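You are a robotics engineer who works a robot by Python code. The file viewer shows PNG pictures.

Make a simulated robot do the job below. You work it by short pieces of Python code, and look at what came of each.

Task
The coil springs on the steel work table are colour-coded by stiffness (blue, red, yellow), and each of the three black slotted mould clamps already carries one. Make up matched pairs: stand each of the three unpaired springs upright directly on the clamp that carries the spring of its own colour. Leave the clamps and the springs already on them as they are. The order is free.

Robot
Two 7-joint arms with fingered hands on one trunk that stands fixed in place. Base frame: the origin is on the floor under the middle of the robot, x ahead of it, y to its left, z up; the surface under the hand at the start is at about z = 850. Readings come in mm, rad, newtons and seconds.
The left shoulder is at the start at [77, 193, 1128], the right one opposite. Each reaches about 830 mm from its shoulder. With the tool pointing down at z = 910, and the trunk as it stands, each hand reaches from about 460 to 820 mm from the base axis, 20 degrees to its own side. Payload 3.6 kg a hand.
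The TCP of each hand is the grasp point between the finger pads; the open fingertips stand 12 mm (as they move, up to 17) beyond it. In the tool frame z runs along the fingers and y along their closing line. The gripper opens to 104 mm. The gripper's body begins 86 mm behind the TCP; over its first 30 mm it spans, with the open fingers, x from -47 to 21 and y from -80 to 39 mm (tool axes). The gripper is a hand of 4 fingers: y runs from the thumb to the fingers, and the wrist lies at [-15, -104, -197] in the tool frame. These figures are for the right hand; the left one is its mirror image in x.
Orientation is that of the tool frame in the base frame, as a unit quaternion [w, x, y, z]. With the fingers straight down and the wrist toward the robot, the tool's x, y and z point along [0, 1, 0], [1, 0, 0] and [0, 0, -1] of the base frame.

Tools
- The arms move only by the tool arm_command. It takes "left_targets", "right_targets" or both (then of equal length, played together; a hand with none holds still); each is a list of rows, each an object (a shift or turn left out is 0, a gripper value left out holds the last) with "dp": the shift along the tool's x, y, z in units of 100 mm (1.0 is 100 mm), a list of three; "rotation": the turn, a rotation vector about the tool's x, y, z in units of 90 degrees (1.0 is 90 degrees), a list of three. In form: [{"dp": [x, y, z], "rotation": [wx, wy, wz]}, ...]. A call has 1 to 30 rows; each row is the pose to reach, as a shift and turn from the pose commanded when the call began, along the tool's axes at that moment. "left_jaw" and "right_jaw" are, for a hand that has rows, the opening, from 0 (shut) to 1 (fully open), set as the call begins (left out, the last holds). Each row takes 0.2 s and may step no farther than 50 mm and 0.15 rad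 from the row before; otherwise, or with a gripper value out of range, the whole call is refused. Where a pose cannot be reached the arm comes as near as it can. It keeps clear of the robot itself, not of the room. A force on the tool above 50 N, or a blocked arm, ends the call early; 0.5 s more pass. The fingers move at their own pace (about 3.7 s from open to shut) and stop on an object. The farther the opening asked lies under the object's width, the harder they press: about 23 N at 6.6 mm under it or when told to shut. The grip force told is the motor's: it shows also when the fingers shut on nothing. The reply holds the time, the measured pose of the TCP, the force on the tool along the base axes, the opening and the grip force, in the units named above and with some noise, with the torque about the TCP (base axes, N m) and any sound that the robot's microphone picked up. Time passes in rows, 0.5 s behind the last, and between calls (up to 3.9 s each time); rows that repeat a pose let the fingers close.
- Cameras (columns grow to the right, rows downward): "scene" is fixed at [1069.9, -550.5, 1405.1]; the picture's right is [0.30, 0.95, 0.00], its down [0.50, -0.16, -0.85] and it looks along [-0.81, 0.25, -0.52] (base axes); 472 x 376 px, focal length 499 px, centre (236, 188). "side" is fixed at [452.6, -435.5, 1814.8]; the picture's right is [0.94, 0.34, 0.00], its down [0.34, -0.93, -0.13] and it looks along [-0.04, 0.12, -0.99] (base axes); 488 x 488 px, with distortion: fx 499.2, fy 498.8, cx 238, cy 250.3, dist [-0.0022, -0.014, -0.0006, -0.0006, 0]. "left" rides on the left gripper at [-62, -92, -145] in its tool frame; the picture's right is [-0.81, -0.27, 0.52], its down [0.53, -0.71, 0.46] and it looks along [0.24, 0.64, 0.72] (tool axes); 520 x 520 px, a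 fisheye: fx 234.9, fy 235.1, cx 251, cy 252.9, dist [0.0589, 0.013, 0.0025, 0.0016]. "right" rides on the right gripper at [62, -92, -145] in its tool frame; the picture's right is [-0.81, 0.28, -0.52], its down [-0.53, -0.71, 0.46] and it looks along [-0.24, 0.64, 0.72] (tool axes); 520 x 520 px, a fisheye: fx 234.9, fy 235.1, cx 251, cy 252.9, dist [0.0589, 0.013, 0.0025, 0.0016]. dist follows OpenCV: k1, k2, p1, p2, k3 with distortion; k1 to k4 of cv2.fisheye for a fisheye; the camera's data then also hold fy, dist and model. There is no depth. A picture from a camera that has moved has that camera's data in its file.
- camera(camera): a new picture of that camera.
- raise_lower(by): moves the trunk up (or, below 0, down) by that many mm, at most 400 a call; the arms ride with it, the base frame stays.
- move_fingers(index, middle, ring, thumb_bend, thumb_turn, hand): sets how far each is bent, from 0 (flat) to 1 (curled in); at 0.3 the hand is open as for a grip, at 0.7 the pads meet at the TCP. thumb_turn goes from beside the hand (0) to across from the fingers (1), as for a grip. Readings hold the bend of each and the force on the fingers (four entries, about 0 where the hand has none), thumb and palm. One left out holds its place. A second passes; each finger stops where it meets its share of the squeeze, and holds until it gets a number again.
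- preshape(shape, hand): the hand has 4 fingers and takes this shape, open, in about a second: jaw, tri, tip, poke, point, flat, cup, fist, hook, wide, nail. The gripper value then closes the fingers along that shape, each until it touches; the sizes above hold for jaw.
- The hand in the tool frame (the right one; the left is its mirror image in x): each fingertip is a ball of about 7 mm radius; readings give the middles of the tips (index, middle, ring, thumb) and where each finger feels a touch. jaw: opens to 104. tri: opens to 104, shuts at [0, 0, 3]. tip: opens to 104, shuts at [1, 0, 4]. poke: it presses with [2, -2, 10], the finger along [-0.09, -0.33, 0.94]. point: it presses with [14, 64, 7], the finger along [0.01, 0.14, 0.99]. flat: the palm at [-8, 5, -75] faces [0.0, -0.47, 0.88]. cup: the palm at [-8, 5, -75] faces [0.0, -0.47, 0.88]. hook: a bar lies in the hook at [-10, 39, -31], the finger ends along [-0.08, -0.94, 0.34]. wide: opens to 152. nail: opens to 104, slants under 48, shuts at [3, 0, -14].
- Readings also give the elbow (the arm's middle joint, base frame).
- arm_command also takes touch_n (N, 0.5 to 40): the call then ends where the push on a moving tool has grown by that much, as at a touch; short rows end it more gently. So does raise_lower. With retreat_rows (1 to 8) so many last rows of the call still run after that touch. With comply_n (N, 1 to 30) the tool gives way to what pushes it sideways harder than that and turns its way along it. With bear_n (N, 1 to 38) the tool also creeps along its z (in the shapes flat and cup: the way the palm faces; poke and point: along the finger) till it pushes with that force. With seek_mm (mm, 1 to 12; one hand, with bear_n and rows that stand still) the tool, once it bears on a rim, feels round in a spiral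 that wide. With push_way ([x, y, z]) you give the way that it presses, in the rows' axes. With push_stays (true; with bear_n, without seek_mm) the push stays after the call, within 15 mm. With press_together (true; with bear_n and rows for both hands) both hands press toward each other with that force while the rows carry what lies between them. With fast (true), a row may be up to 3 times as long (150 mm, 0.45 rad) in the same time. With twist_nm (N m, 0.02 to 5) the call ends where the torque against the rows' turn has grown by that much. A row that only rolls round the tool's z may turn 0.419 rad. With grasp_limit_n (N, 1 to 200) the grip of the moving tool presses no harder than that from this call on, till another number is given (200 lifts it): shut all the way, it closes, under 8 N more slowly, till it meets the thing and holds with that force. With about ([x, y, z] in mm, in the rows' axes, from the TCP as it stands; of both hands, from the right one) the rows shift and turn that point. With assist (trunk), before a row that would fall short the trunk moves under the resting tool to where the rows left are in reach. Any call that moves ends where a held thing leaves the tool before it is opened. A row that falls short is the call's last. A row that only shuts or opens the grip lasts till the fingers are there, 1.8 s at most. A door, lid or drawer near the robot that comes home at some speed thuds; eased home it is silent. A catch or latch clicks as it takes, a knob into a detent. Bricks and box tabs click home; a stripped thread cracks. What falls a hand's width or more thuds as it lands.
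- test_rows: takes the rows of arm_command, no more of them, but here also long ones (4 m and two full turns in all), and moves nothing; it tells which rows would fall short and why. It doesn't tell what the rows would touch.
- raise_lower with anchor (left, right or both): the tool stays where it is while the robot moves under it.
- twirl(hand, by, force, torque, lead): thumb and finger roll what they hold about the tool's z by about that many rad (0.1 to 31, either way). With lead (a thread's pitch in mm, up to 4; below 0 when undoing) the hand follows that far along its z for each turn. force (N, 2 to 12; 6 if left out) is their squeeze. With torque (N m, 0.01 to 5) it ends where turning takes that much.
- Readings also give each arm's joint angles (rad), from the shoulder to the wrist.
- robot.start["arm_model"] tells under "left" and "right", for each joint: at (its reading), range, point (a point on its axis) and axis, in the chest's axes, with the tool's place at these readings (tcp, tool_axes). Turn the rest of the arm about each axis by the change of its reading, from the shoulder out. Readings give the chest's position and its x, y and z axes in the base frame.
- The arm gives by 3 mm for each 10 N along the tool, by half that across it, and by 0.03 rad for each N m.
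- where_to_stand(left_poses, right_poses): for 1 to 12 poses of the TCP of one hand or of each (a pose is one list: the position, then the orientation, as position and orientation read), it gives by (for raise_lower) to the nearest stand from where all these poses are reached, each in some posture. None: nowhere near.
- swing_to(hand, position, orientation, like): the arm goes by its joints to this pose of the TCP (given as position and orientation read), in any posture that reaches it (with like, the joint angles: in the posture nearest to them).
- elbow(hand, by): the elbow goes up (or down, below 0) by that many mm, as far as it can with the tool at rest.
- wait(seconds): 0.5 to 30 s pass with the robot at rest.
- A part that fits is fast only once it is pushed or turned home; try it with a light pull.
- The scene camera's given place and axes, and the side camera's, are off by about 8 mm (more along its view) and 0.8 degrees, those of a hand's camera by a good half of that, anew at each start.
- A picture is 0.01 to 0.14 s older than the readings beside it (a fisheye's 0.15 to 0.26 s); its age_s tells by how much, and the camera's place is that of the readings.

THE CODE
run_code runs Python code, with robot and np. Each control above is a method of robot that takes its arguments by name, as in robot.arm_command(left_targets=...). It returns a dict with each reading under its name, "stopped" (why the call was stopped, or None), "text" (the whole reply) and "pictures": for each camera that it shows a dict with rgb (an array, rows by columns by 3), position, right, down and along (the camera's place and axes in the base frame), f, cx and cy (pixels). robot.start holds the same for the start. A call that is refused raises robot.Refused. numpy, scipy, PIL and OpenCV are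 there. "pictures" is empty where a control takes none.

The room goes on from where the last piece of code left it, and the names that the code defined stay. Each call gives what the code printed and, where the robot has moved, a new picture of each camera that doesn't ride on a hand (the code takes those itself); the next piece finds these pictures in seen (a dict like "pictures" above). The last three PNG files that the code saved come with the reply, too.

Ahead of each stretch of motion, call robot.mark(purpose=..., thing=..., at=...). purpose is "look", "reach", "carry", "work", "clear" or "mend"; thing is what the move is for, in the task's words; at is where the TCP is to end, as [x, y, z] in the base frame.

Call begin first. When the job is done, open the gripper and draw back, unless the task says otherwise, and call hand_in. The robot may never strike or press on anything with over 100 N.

Request:
begin()

```text
The code runs in /workdir/runs/start0.
t: 0.0
left_position: [491.2, -88.5, 1171.1]
left_orientation: [0.0, 0.707, 0.707, 0.0]
left_contact_force: [1.1, -1.3, 0.0]
left_moment: [0.0, 0.0, -0.04]
left_finger_gap: 103.6
left_gripper_force: 0.0
left_shape: jaw
left_bend: [0.3, 0.3, 0.3, 0.3, 0.97]
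left_finger forces: [0.1, 0.1, 0.1, 0.0, 0.1, 0.0]
left_fingertips: [[-5.3, 58.1, 2.8], [11.2, 58.5, 3.9], [27.6, 59.9, 0.1], [0.0, -58.7, 1.8]]
left_joint angles: [2.367, 0.028, -1.061, 1.529, 1.115, -2.011, 1.295]
left_elbow: [377.2, 175.5, 1219.6]
right_position: [319.0, -486.6, 1135.4]
right_orientation: [0.0, 0.707, 0.707, 0.0]
right_contact_force: [-0.2, 0.0, 0.8]
right_moment: [-0.03, 0.01, 0.0]
right_finger_gap: 103.6
right_gripper_force: 0.0
right_shape: jaw
right_bend: [0.3, 0.3, 0.3, 0.3, 0.97]
right_finger forces: [0.1, 0.1, 0.0, 0.1, 0.0, 0.0]
right_fingertips: [[5.7, 58.0, 2.7], [-11.1, 59.3, 4.1], [-28.8, 58.6, 0.2], [-0.1, -59.7, 1.7]]
right_joint angles: [0.283, 1.33, 1.307, 1.909, 1.555, -1.986, 0.115]
right_elbow: [69.8, -498.5, 1080.0]
trunk travel left (down, up): [-361.0, 175.0]
chest position: [59.3, -0.7, 1138.4]
chest axes: [[0.8574, -0.0004, -0.5146], [0.0004, 1.0, 0.0], [0.5146, -0.0002, 0.8574]]
at 0 s; pictures: scene, side
```

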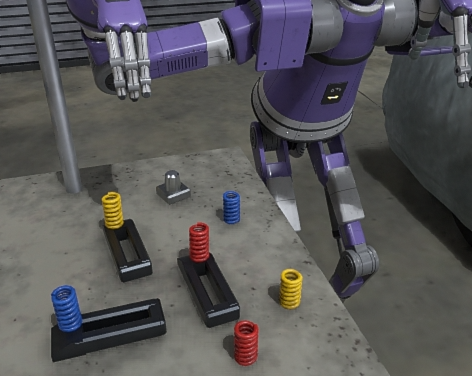

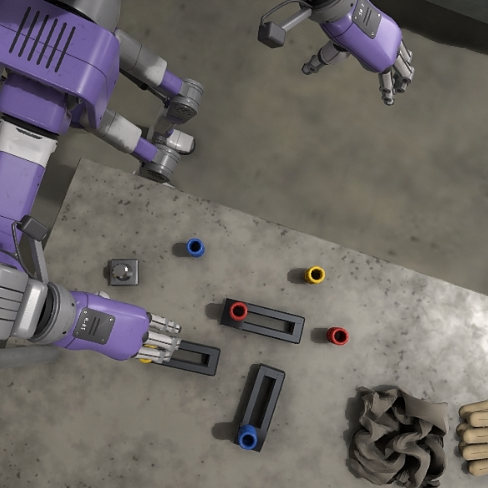

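```python
from PIL import Image
import cv2
print(robot.start.keys())
P=robot.start['pictures']
for k,v in P.items():
    print(k,{a:b for a,b in v.items() if a!='rgb'})
def up(img,box,s,name):
    im=Image.fromarray(img).crop(box); im=im.resize((im.width*s,im.height*s),Image.BICUBIC); im.save(name)
up(P['scene']['rgb'],(30,160,330,376),4,'a.png')
up(P['side']['rgb'],(90,210,380,470),4,'b.png')
r=robot.camera(camera='right')
print(r['text'])
pr=r['pictures']['right']
print({a:b for a,b in pr.items() if a!='rgb'})
up(pr['rgb'],(0,0,520,520),2,'c.png')
print(robot.start['arm_model'])
```

```text
dict_keys(['stopped', 'text', 't', 'left_position', 'left_orientation', 'left_contact_force', 'left_moment', 'left_finger_gap', 'left_gripper_force', 'left_shape', 'left_bend', 'left_finger forces', 'left_fingertips', 'left_joint angles', 'left_elbow', 'right_position', 'right_orientation', 'right_contact_force', 'right_moment', 'right_finger_gap', 'right_gripper_force', 'right_shape', 'right_bend', 'right_finger forces', 'right_fingertips', 'right_joint angles', 'right_elbow', 'trunk travel left (down, up)', 'chest position', 'chest axes', 'pictures', 'arm_model'])
scene {'position': array([1069.9, -550.5, 1405.1]), 'right': array([0.2983, 0.9545, 0.    ]), 'down': array([ 0.4988, -0.1559, -0.8526]), 'along': array([-0.8138,  0.2544, -0.5226]), 'f': 498.8, 'cx': 236.0, 'cy': 188.0, 'age_s': 0.072}
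right {'position': array([ 226.6, -424.3, 1280.8]), 'right': array([ 0.2745, -0.811 ,  0.5166]), 'down': array([-0.7143, -0.5317, -0.4552]), 'along': array([ 0.6439, -0.2441, -0.7252]), 'f': 234.9, 'cx': 251.0, 'cy': 252.9, 'fy': 235.1, 'dist': array([0.0589, 0.013 , 0.0025, 0.0016]), 'model': 'fisheye', 'age_s': 0.219}
left {'position': array([ 401.4, -149.6, 1314.7]), 'right': array([-0.2741, -0.811 , -0.5168]), 'down': array([-0.715 ,  0.5313, -0.4544]), 'along': array([ 0.6431,  0.245 , -0.7255]), 'f': 234.9, 'cx': 251.0, 'cy': 252.9, 'fy': 235.1, 'dist': array([0.0589, 0.013 , 0.0025, 0.0016]), 'model': 'fisheye', 'age_s': 0.241}
side {'position': array([ 452.6, -435.5, 1814.8]), 'right': array([0.9411, 0.3381, 0.    ]), 'down': array([ 0.3353, -0.9334, -0.1279]), 'along': array([-0.0432,  0.1204, -0.9918]), 'f': 499.2, 'cx': 238.0, 'cy': 250.3, 'fy': 498.8, 'dist': array([-0.0022, -0.014 , -0.0006, -0.0006,  0.    ]), 'model': 'radial', 'age_s': 0.073}
taken
{'position': array([ 226.6, -424.3, 1280.8]), 'right': array([ 0.2745, -0.811 ,  0.5166]), 'down': array([-0.7143, -0.5317, -0.4552]), 'along': array([ 0.6439, -0.2441, -0.7252]), 'f': 234.9, 'cx': 251.0, 'cy': 252.9, 'fy': 235.1, 'dist': array([0.0589, 0.013 , 0.0025, 0.0016]), 'model': 'fisheye', 'age_s': 0.219}
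{'left': {'at': [2.36649, 0.02845, -1.06168, 1.52891, 1.11474, -2.0101, 1.29538], 'range': [[-1.15192, 2.96706], [-0.40143, 2.56563], [-2.56563, 2.56563], [0.03491, 2.51327], [-2.86234, 2.86234], [-2.00713, 2.00713], [-3.00197, 3.00197]], 'point': [[20.0, 124.6, 0.0], [20.0, 192.6, 0.0], [85.5, 195.3, 66.8], [228.6, 176.0, 233.2], [221.6, 97.6, 289.4], [162.6, -72.9, 365.4], [213.6, -72.9, 344.8]], 'axis': [[0.0, -1.0, 0.0], [-0.7144, 0.0, 0.6998], [-0.6995, -0.0284, -0.7141], [0.6335, -0.4871, -0.6012], [0.3012, 0.8709, -0.3883], [-0.3609, -0.2728, -0.8918], [-0.9269, -0.0004, 0.3753]], 'slides': [False, False, False, False, False, False, False], 'tcp': [353.7, -87.9, 250.0], 'tool_axes': [[-0.0007, 1.0, -0.0007], [0.8575, 0.001, 0.5144], [0.5144, -0.0002, -0.8575]]}, 'right': {'at': [0.28274, 1.32907, 1.3069, 1.90922, 1.55474, -1.98549, 0.11449], 'range': [[-1.15192, 2.96706], [-0.40143, 2.56563], [-2.56563, 2.56563], [0.03491, 2.51327], [-2.86234, 2.86234], [-2.00713, 2.00713], [-3.00197, 3.00197]], 'point': [[20.0, -124.6, 0.0], [20.0, -192.6, 0.0], [26.2, -283.5, -21.5], [40.5, -502.3, -43.4], [39.2, -521.6, 51.4], [32.9, -501.1, 246.0], [83.8, -501.1, 225.4]], 'axis': [[0.0, -1.0, 0.0], [-0.9603, 0.0, -0.2789], [0.0668, -0.9709, -0.2299], [-0.9977, -0.0624, -0.0261], [-0.0325, 0.1044, 0.994], [0.0433, -0.9934, 0.1058], [0.927, 0.0004, -0.3751]], 'slides': [False, False, False, False, False, False, False], 'tcp': [223.9, -486.1, 130.6], 'tool_axes': [[-0.0004, 1.0, 0.0001], [0.8574, 0.0003, 0.5146], [0.5146, 0.0003, -0.8574]]}}
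at 0 s; pictures: a.png, b.png, c.png
```

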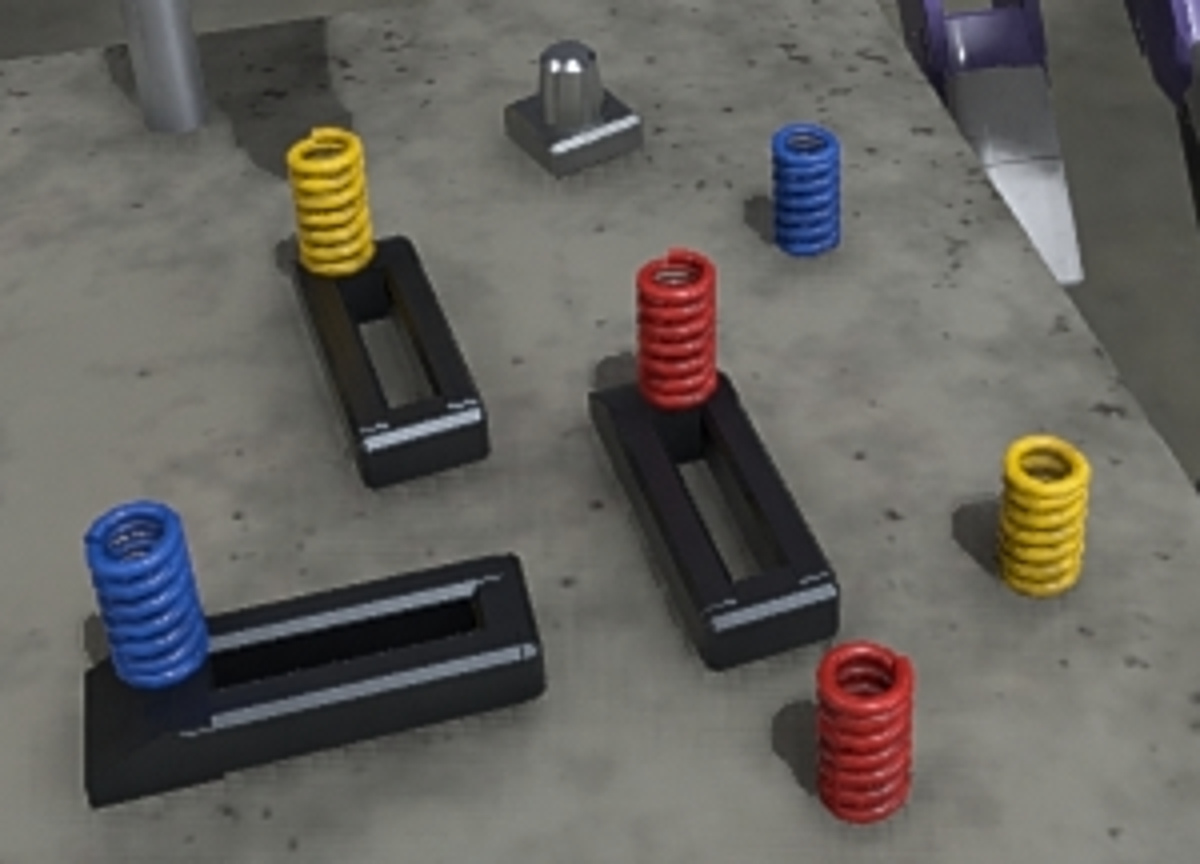

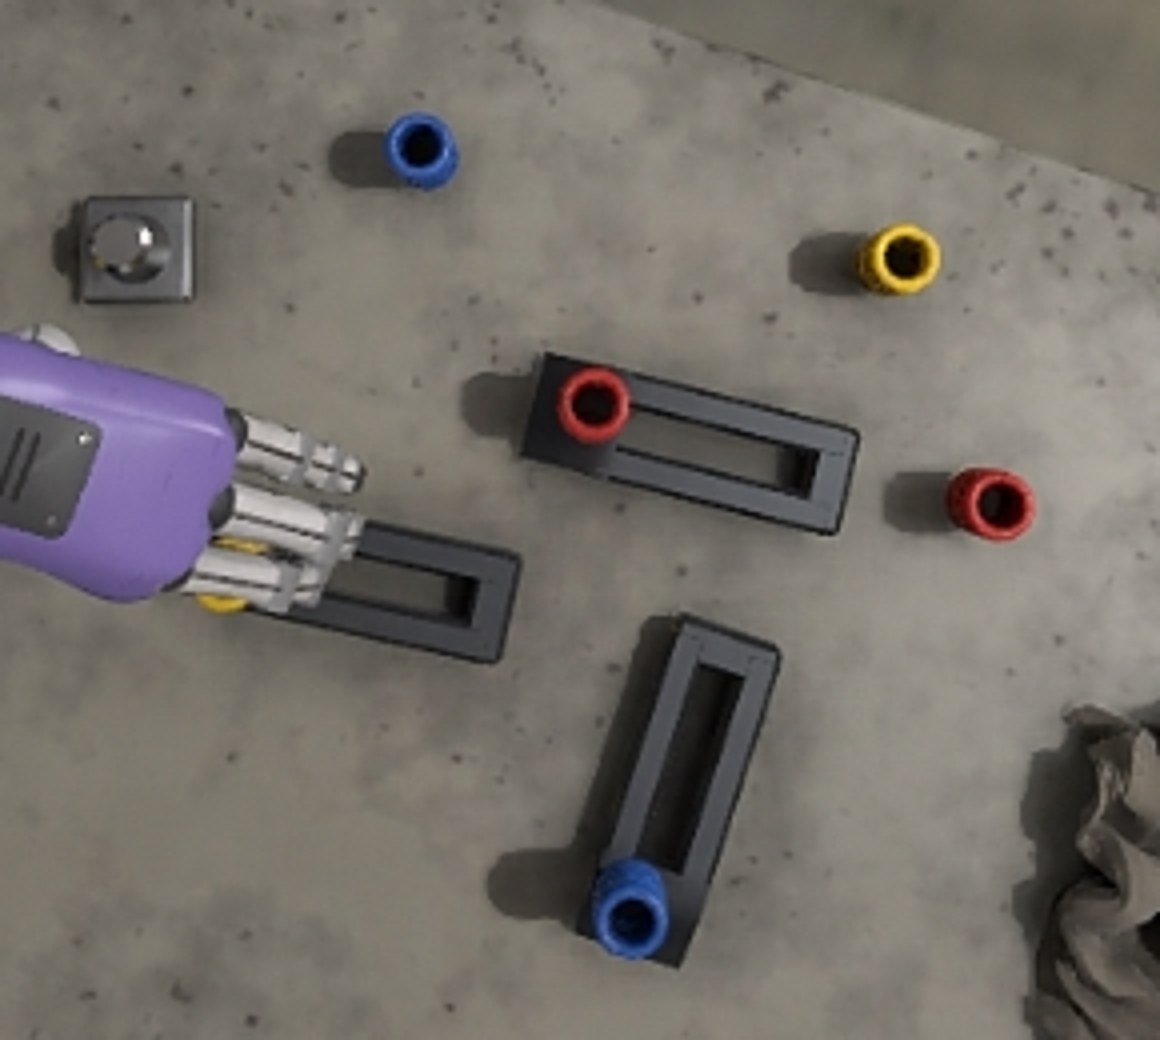

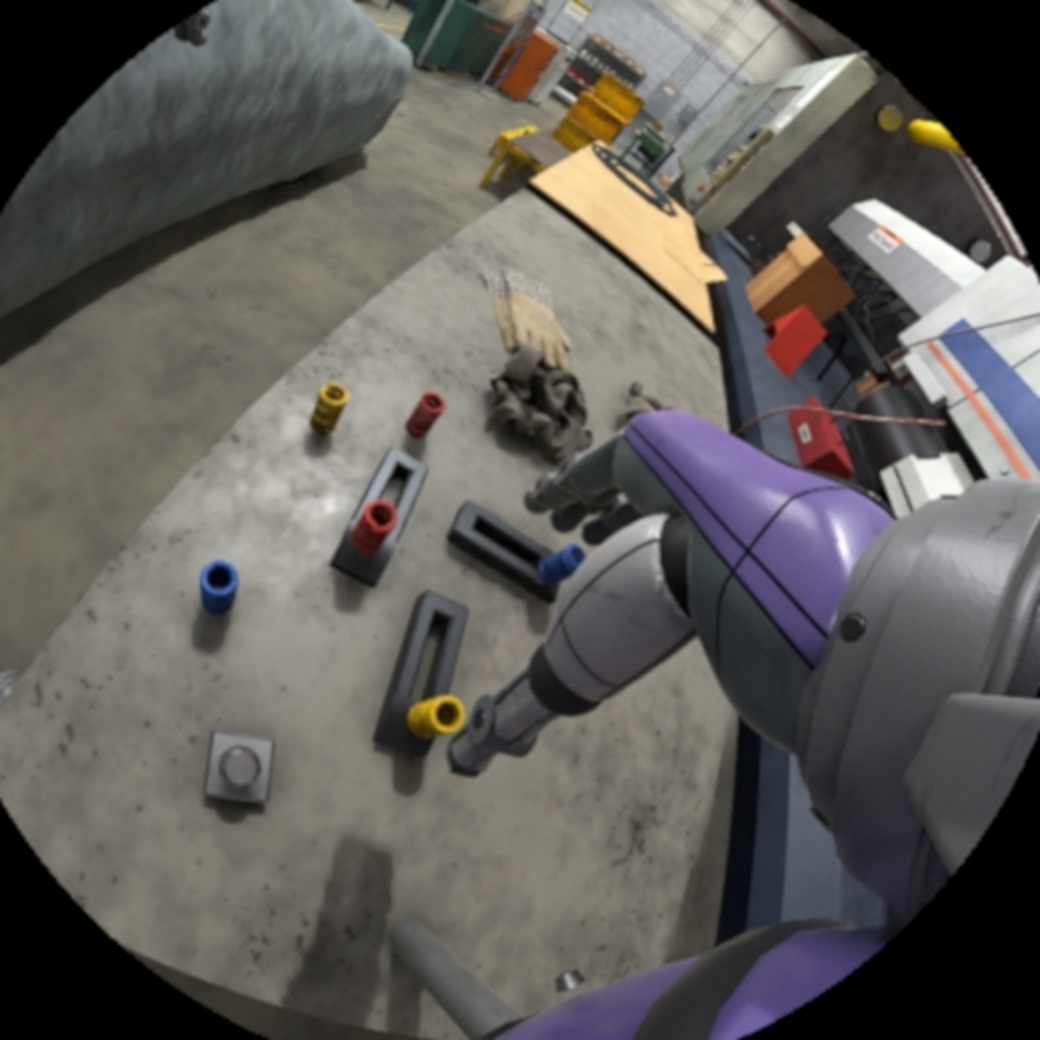

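```python
from scipy.spatial.transform import Rotation as Rot
from scipy.optimize import least_squares
def camR(c): 
    R=np.array([c['right'],c['down'],c['along']]).T
    u,s,vt=np.linalg.svd(R); return u@vt
def proj(c,X):
    X=np.atleast_2d(np.array(X,float)); p=(X-c['position'])@camR(c)
    fx=c['f'];fy=c.get('fy',fx)
    if c.get('model')=='fisheye':
        r=np.hypot(p[:,0],p[:,1]); th=np.arctan2(r,p[:,2]); k=c['dist']
        td=th*(1+k[0]*th**2+k[1]*th**4+k[2]*th**6+k[3]*th**8)
        x=p[:,0]/np.maximum(r,1e-9)*td; y=p[:,1]/np.maximum(r,1e-9)*td
    else:
        x=p[:,0]/p[:,2]; y=p[:,1]/p[:,2]
        if 'dist' in c:
            k1,k2,p1,p2,k3=c['dist']; r2=x*x+y*y; f=1+k1*r2+k2*r2**2+k3*r2**3
            x,y=x*f+2*p1*x*y+p2*(r2+2*x*x), y*f+p1*(r2+2*y*y)+2*p2*x*y
    return np.c_[fx*x+c['cx'],fy*y+c['cy']]
def ray(c,uv):
    fx=c['f'];fy=c.get('fy',fx)
    x=(uv[0]-c['cx'])/fx;y=(uv[1]-c['cy'])/fy
    if c.get('model')=='fisheye':
        td=np.hypot(x,y);th=td;k=c['dist']
        for i in range(30): th=td/(1+k[0]*th**2+k[1]*th**4+k[2]*th**6+k[3]*th**8)
        d=np.array([x/td*np.sin(th),y/td*np.sin(th),np.cos(th)])
    else:
        if 'dist' in c:
            x,y=cv2.undistortPoints(np.array([[[x,y]]],float),np.eye(3),np.array(c['dist']))[0,0]
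        d=np.array([x,y,1.])
    d=camR(c)@d; return d/np.linalg.norm(d)
def onz(c,uv,z):
    d=ray(c,uv); return c['position']+d*(z-c['position'][2])/d[2]
def tri(obs):
    A=np.zeros((3,3));b=np.zeros(3)
    for c,uv in obs:
        d=ray(c,uv);M=np.eye(3)-np.outer(d,d);A+=M;b+=M@c['position']
    X=np.linalg.solve(A,b)
    return X,[np.round(proj(c,X)[0]-uv,1) for c,uv in obs]
def avg(cam,n=8):
    L=[robot.camera(camera=cam)['pictures'][cam] for i in range(n)]
    c=dict(L[-1]); c['rgb']=np.mean([l['rgb'].astype(float) for l in L],0).round().astype(np.uint8)
    for k in ['position','right','down','along']: c[k]=np.mean([l[k] for l in L],0)
    return c
S0=avg('scene');D0=avg('side');R0=avg('right');L0=avg('left')
def up(img,box,s,name,gamma=1):
    if gamma!=1: img=((img/255.)**gamma*255).astype(np.uint8)
    im=Image.fromarray(img).crop(box); im=im.resize((im.width*s,im.height*s),Image.BICUBIC); im.save(name)
up(L0['rgb'],(0,0,520,520),2,'a.png')
up(R0['rgb'],(90,180,310,410),5,'b.png',0.7)
up(S0['rgb'],(40,180,320,376),5,'c.png',0.6)
sc=lambda u,v:np.array([30+u/4-.5,160+v/4-.5]); sd=lambda u,v:np.array([90+u/4-.5,210+v/4-.5]); rh=lambda u,v:np.array([u/2-.5,v/2-.5])
obs={'blue':[sc(805,140),sd(420,146),rh(219,577)],'yel':[sc(1047,462),sd(906,258),rh(335,394)],'red':[sc(865,673),sd(998,506),rh(433,403)],
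'redC':[sc(677,273),sd(594,404),rh(380,515)],'blueC':[sc(133,532),sd(631,920),rh(573,555)]}
for k,o in obs.items():
    print(k,tri(list(zip([S0,D0,R0],o))),tri(list(zip([S0,D0],o)))[0])
```

```text
blue (array([ 336.23457861, -344.67087789,  920.03913667]), [array([-7.1,  2.1]), array([-0.1, -0.9]), array([-5.4, -6. ])]) [ 339.20481277 -339.55484311  924.60548592]
yel (array([ 562.06792414, -320.01309463,  911.48598148]), [array([-8.4,  3. ]), array([0.3, 0.8]), array([-4.5, -5. ])]) [ 562.56466029 -313.54853963  914.96418656]
red (array([ 635.11581723, -412.28402167,  909.26682506]), [array([-8. ,  2.1]), array([-0.7,  1. ]), array([-3.8, -4.1])]) [ 636.31248742 -406.14932759  911.85246111]
redC (array([ 447.76311523, -428.32968097,  942.68399497]), [array([-6.9,  1.8]), array([-1.2, -0.8]), array([-4. , -5.2])]) [ 451.36100551 -423.52136717  947.18695461]
blueC (array([ 532.39197626, -627.38822252,  939.6310883 ]), [array([-3.1,  1.7]), array([-3.2, -1.1]), array([-0.8, -2.9])]) [ 537.524836   -624.01705747  946.2788356 ]
at 0 s; pictures: a.png, b.png, c.png
```

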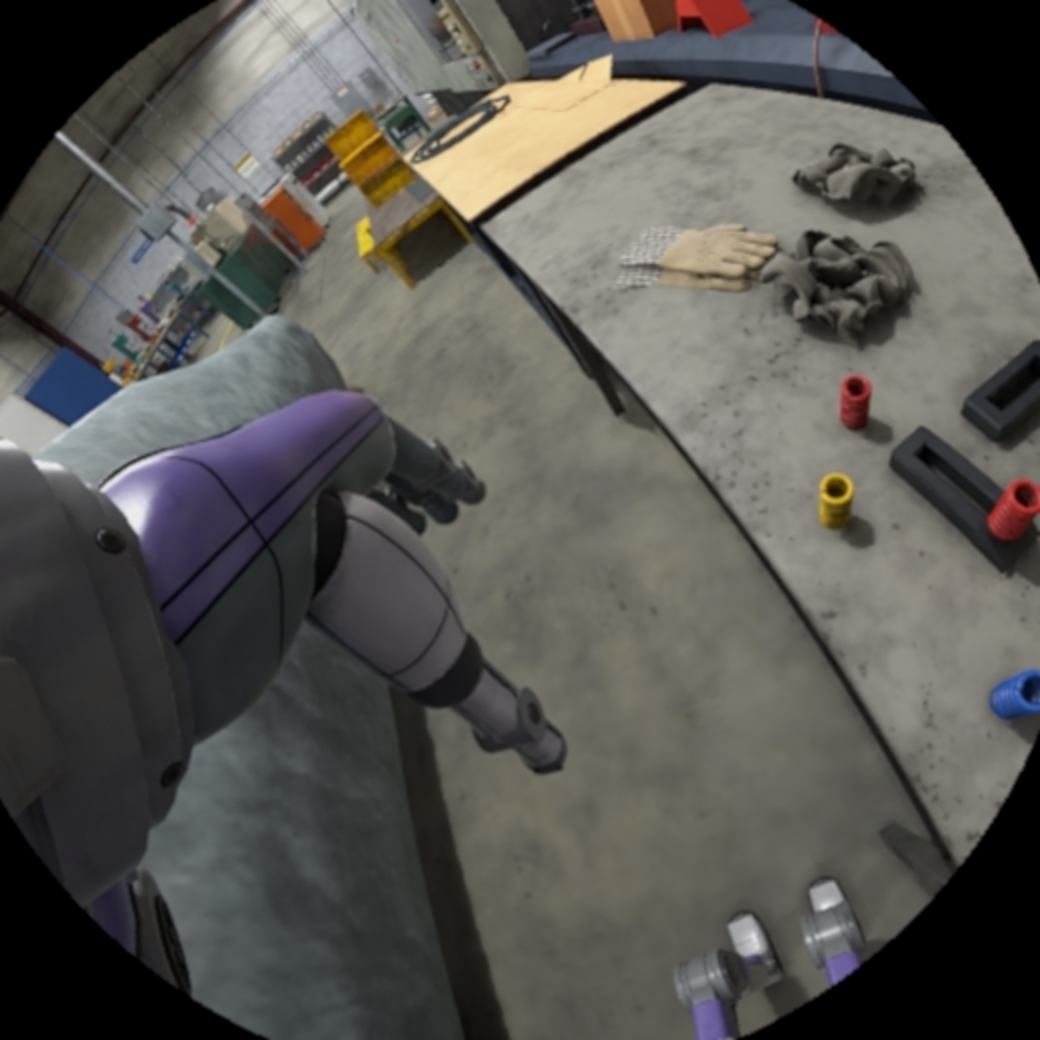

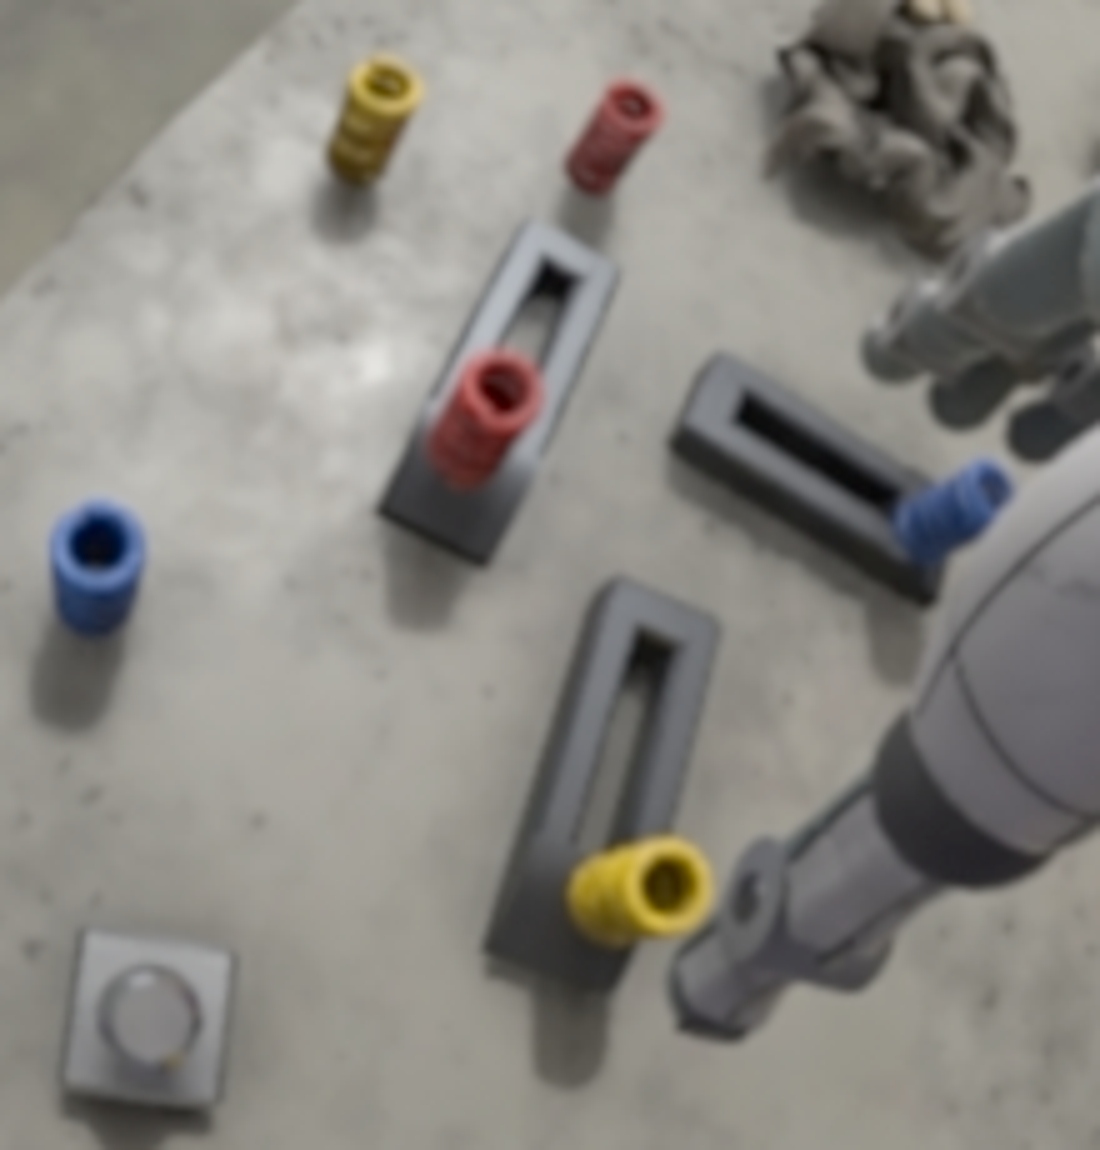

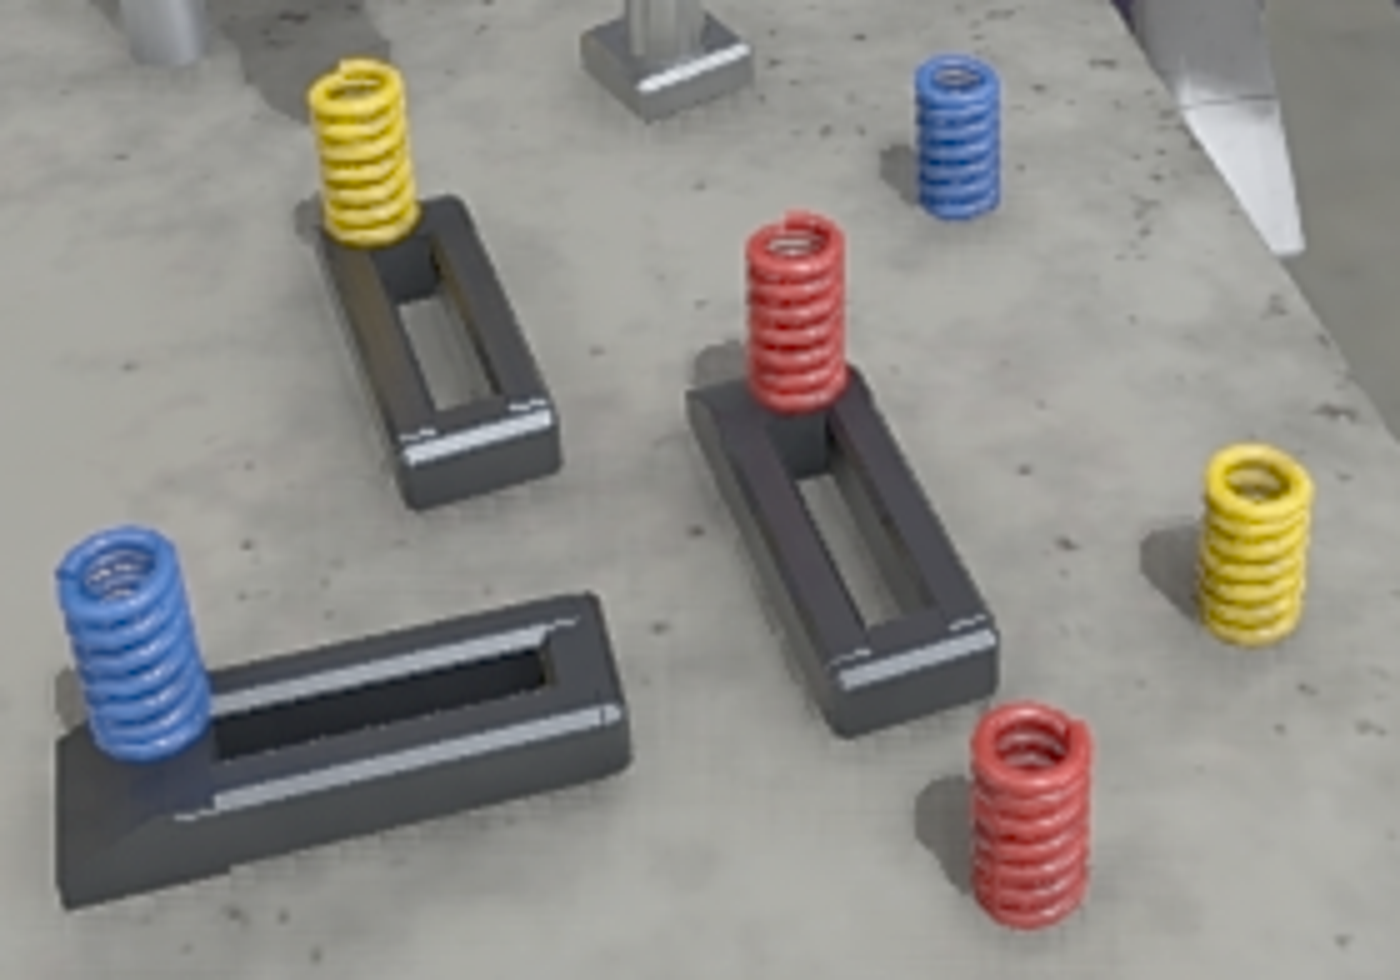

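```python
st=robot.start
def Rq(q): return Rot.from_quat([q[1],q[2],q[3],q[0]]).as_matrix()
def tips(r,h): return np.array(r[h+'_position'])+np.array(r[h+'_fingertips'])@Rq(r[h+'_orientation']).T
def view(c,box,s,pts=None,circ=None,lines=None,gamma=1):
    img=c['rgb']
    if gamma!=1: img=((img/255.)**gamma*255).astype(np.uint8)
    im=Image.fromarray(img).crop(box); im=np.array(im.resize((im.width*s,im.height*s),Image.BICUBIC))
    f=lambda uv:tuple(int(round(a)) for a in ((uv[0]+.5-box[0])*s,(uv[1]+.5-box[1])*s))
    if pts is not None:
        for X in pts:
            uv=proj(c,X)[0]; cv2.circle(im,f(uv),2,(0,255,0),-1)
            if circ:
                d=X-c['position'];d/=np.linalg.norm(d);a=np.cross(d,[.1,.2,1]);a/=np.linalg.norm(a);b=np.cross(d,a)
                t=np.linspace(0,2*np.pi,30);U=proj(c,X+circ*(np.outer(np.cos(t),a)+np.outer(np.sin(t),b)))
                cv2.polylines(im,[np.array([f(u) for u in U])],False,(0,255,0),1)
    if lines is not None:
        for Ln in lines:
            U=proj(c,Ln); cv2.polylines(im,[np.array([f(u) for u in U])],False,(0,255,0),1)
    return im
def hs(ims,name):
    H=max(i.shape[0] for i in ims)
    Image.fromarray(np.hstack([np.pad(i,((0,H-i.shape[0]),(0,0),(0,0))) for i in ims])).save(name)
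tr=tips(st,'right');tl=tips(st,'left')
hs([view(S0,(90,20,170,110),8,tr,7),view(S0,(400,0,472,100),8,tl,7)],'a.png')
hs([view(D0,(80,280,190,380),6,tr,7),view(D0,(295,35,425,115),6,tl,7)],'b.png')
hs([view(R0,(210,220,330,400),6,tr,7),view(L0,(180,210,300,400),6,tl,7)],'c.png')
```

```text
at 0 s; pictures: a.png, b.png, c.png
```

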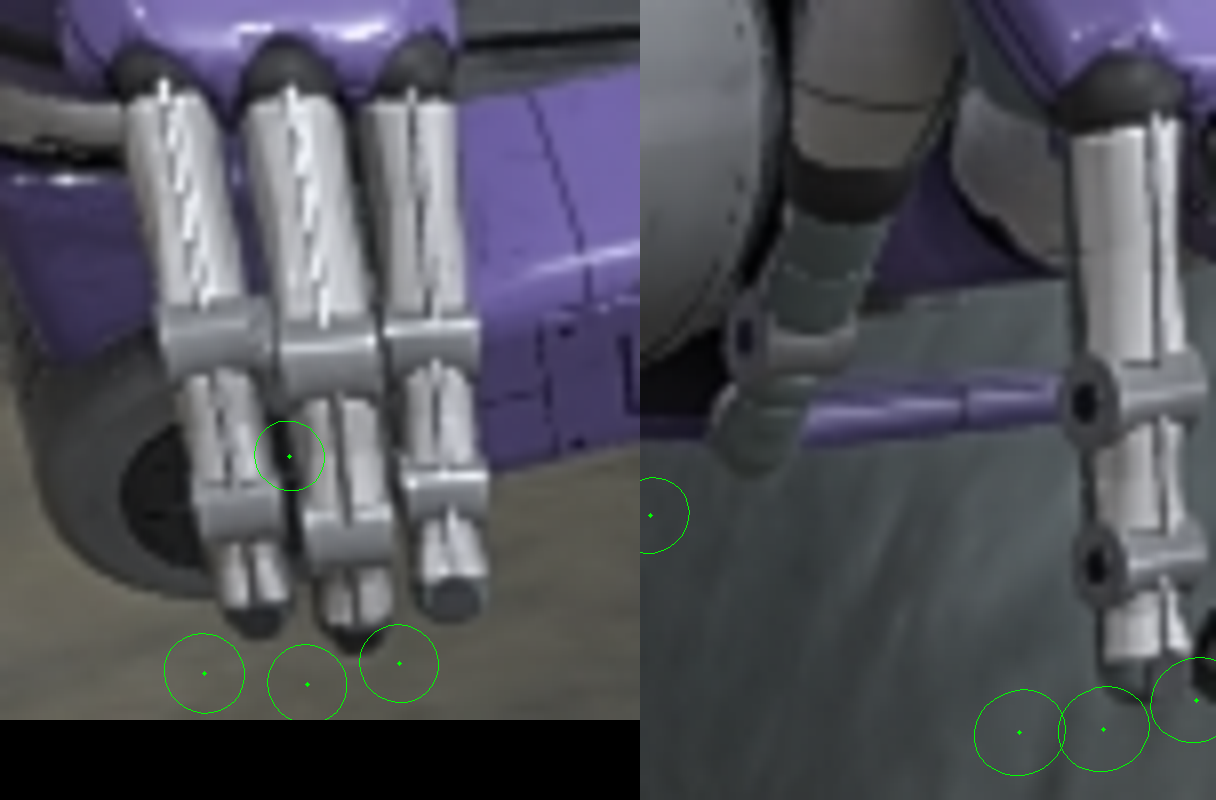

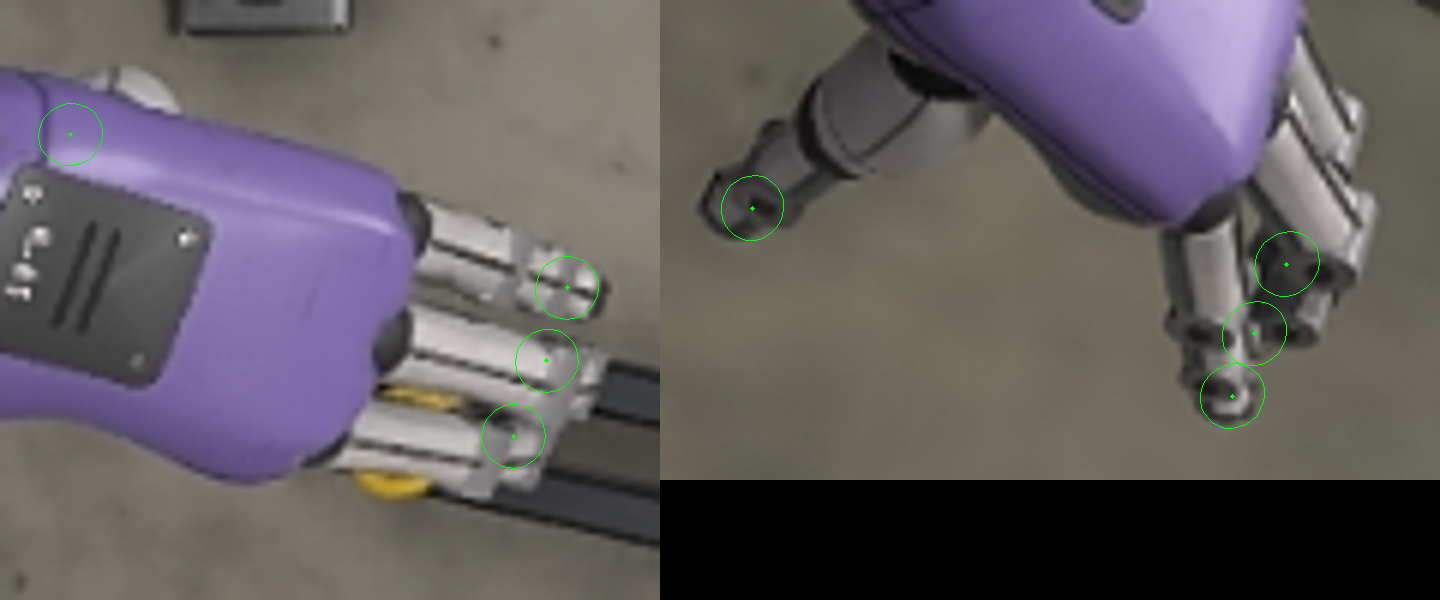

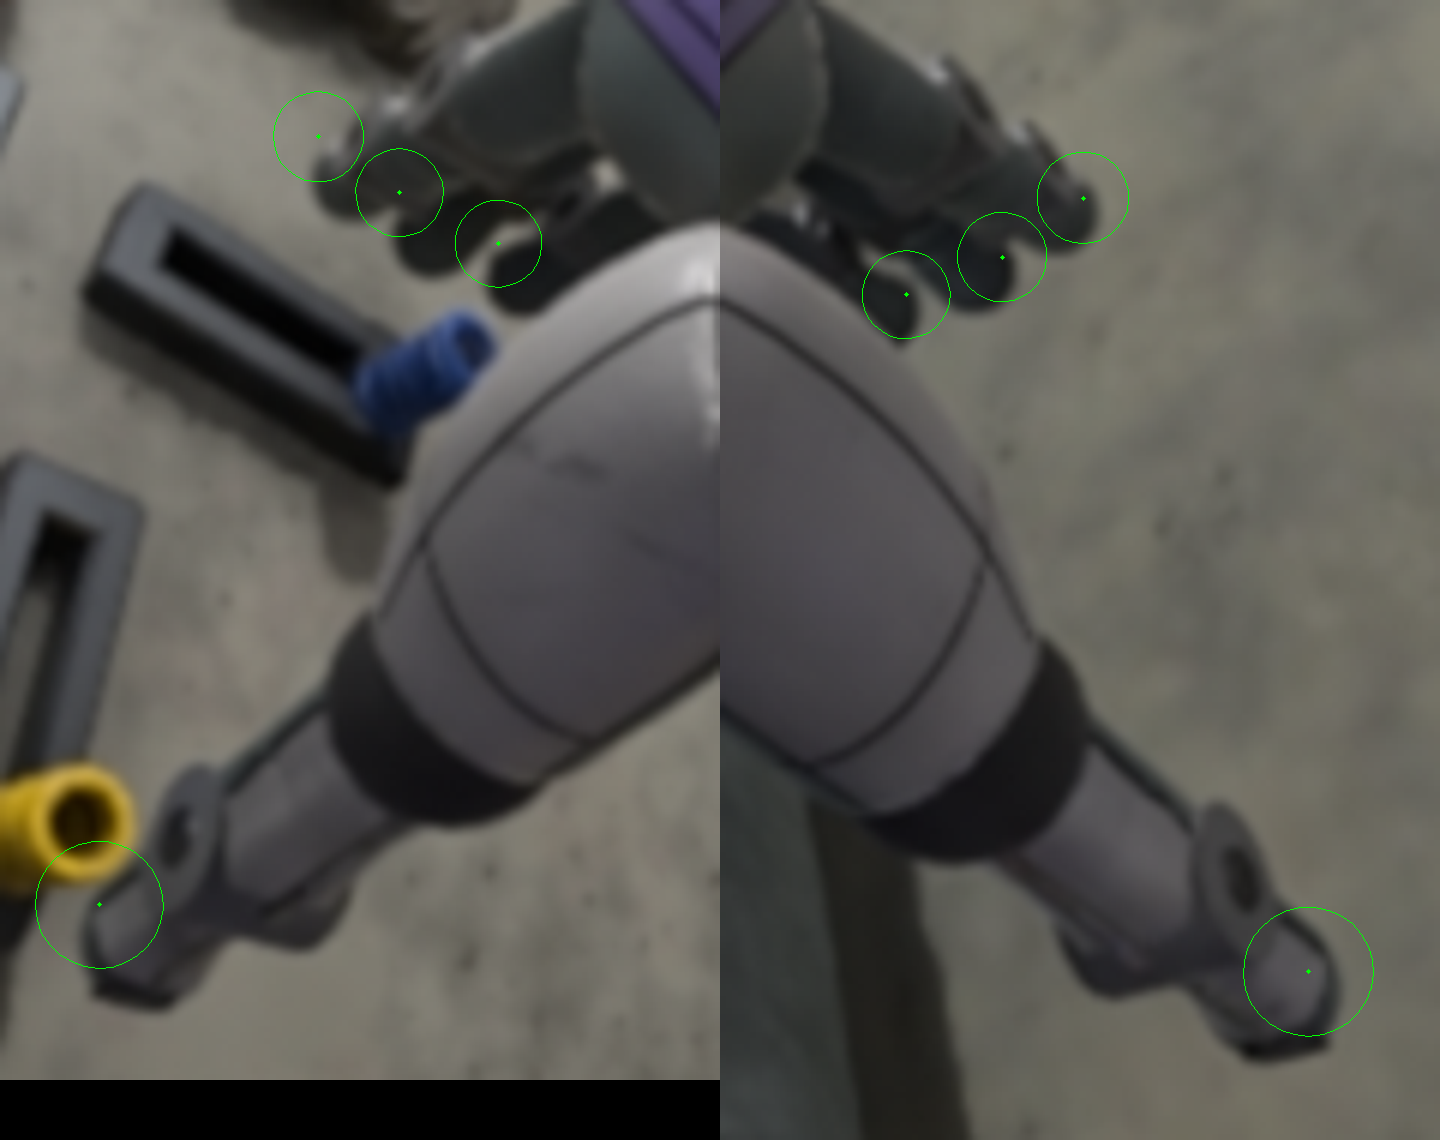

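```python
up(D0['rgb'],(135,285,315,460),7,'a.png',0.7)
up(L0['rgb'],(400,160,520,370),6,'b.png',0.7)
from scipy import ndimage as ndi
def chroma(img,col):
    a=img.astype(float);R,G,B=a[...,0],a[...,1],a[...,2]
    if col=='b': return B-(R+G)/2+8
    if col=='r': return R-G-2
    if col=='y': return G-B-10
hs([np.clip(np.dstack([chroma(c['rgb'],k) for k in 'ryb'])*2,0,255).astype(np.uint8) for c in (S0,D0,R0)],'c.png')
```

```text
at 0 s; pictures: a.png, b.png, c.png
```

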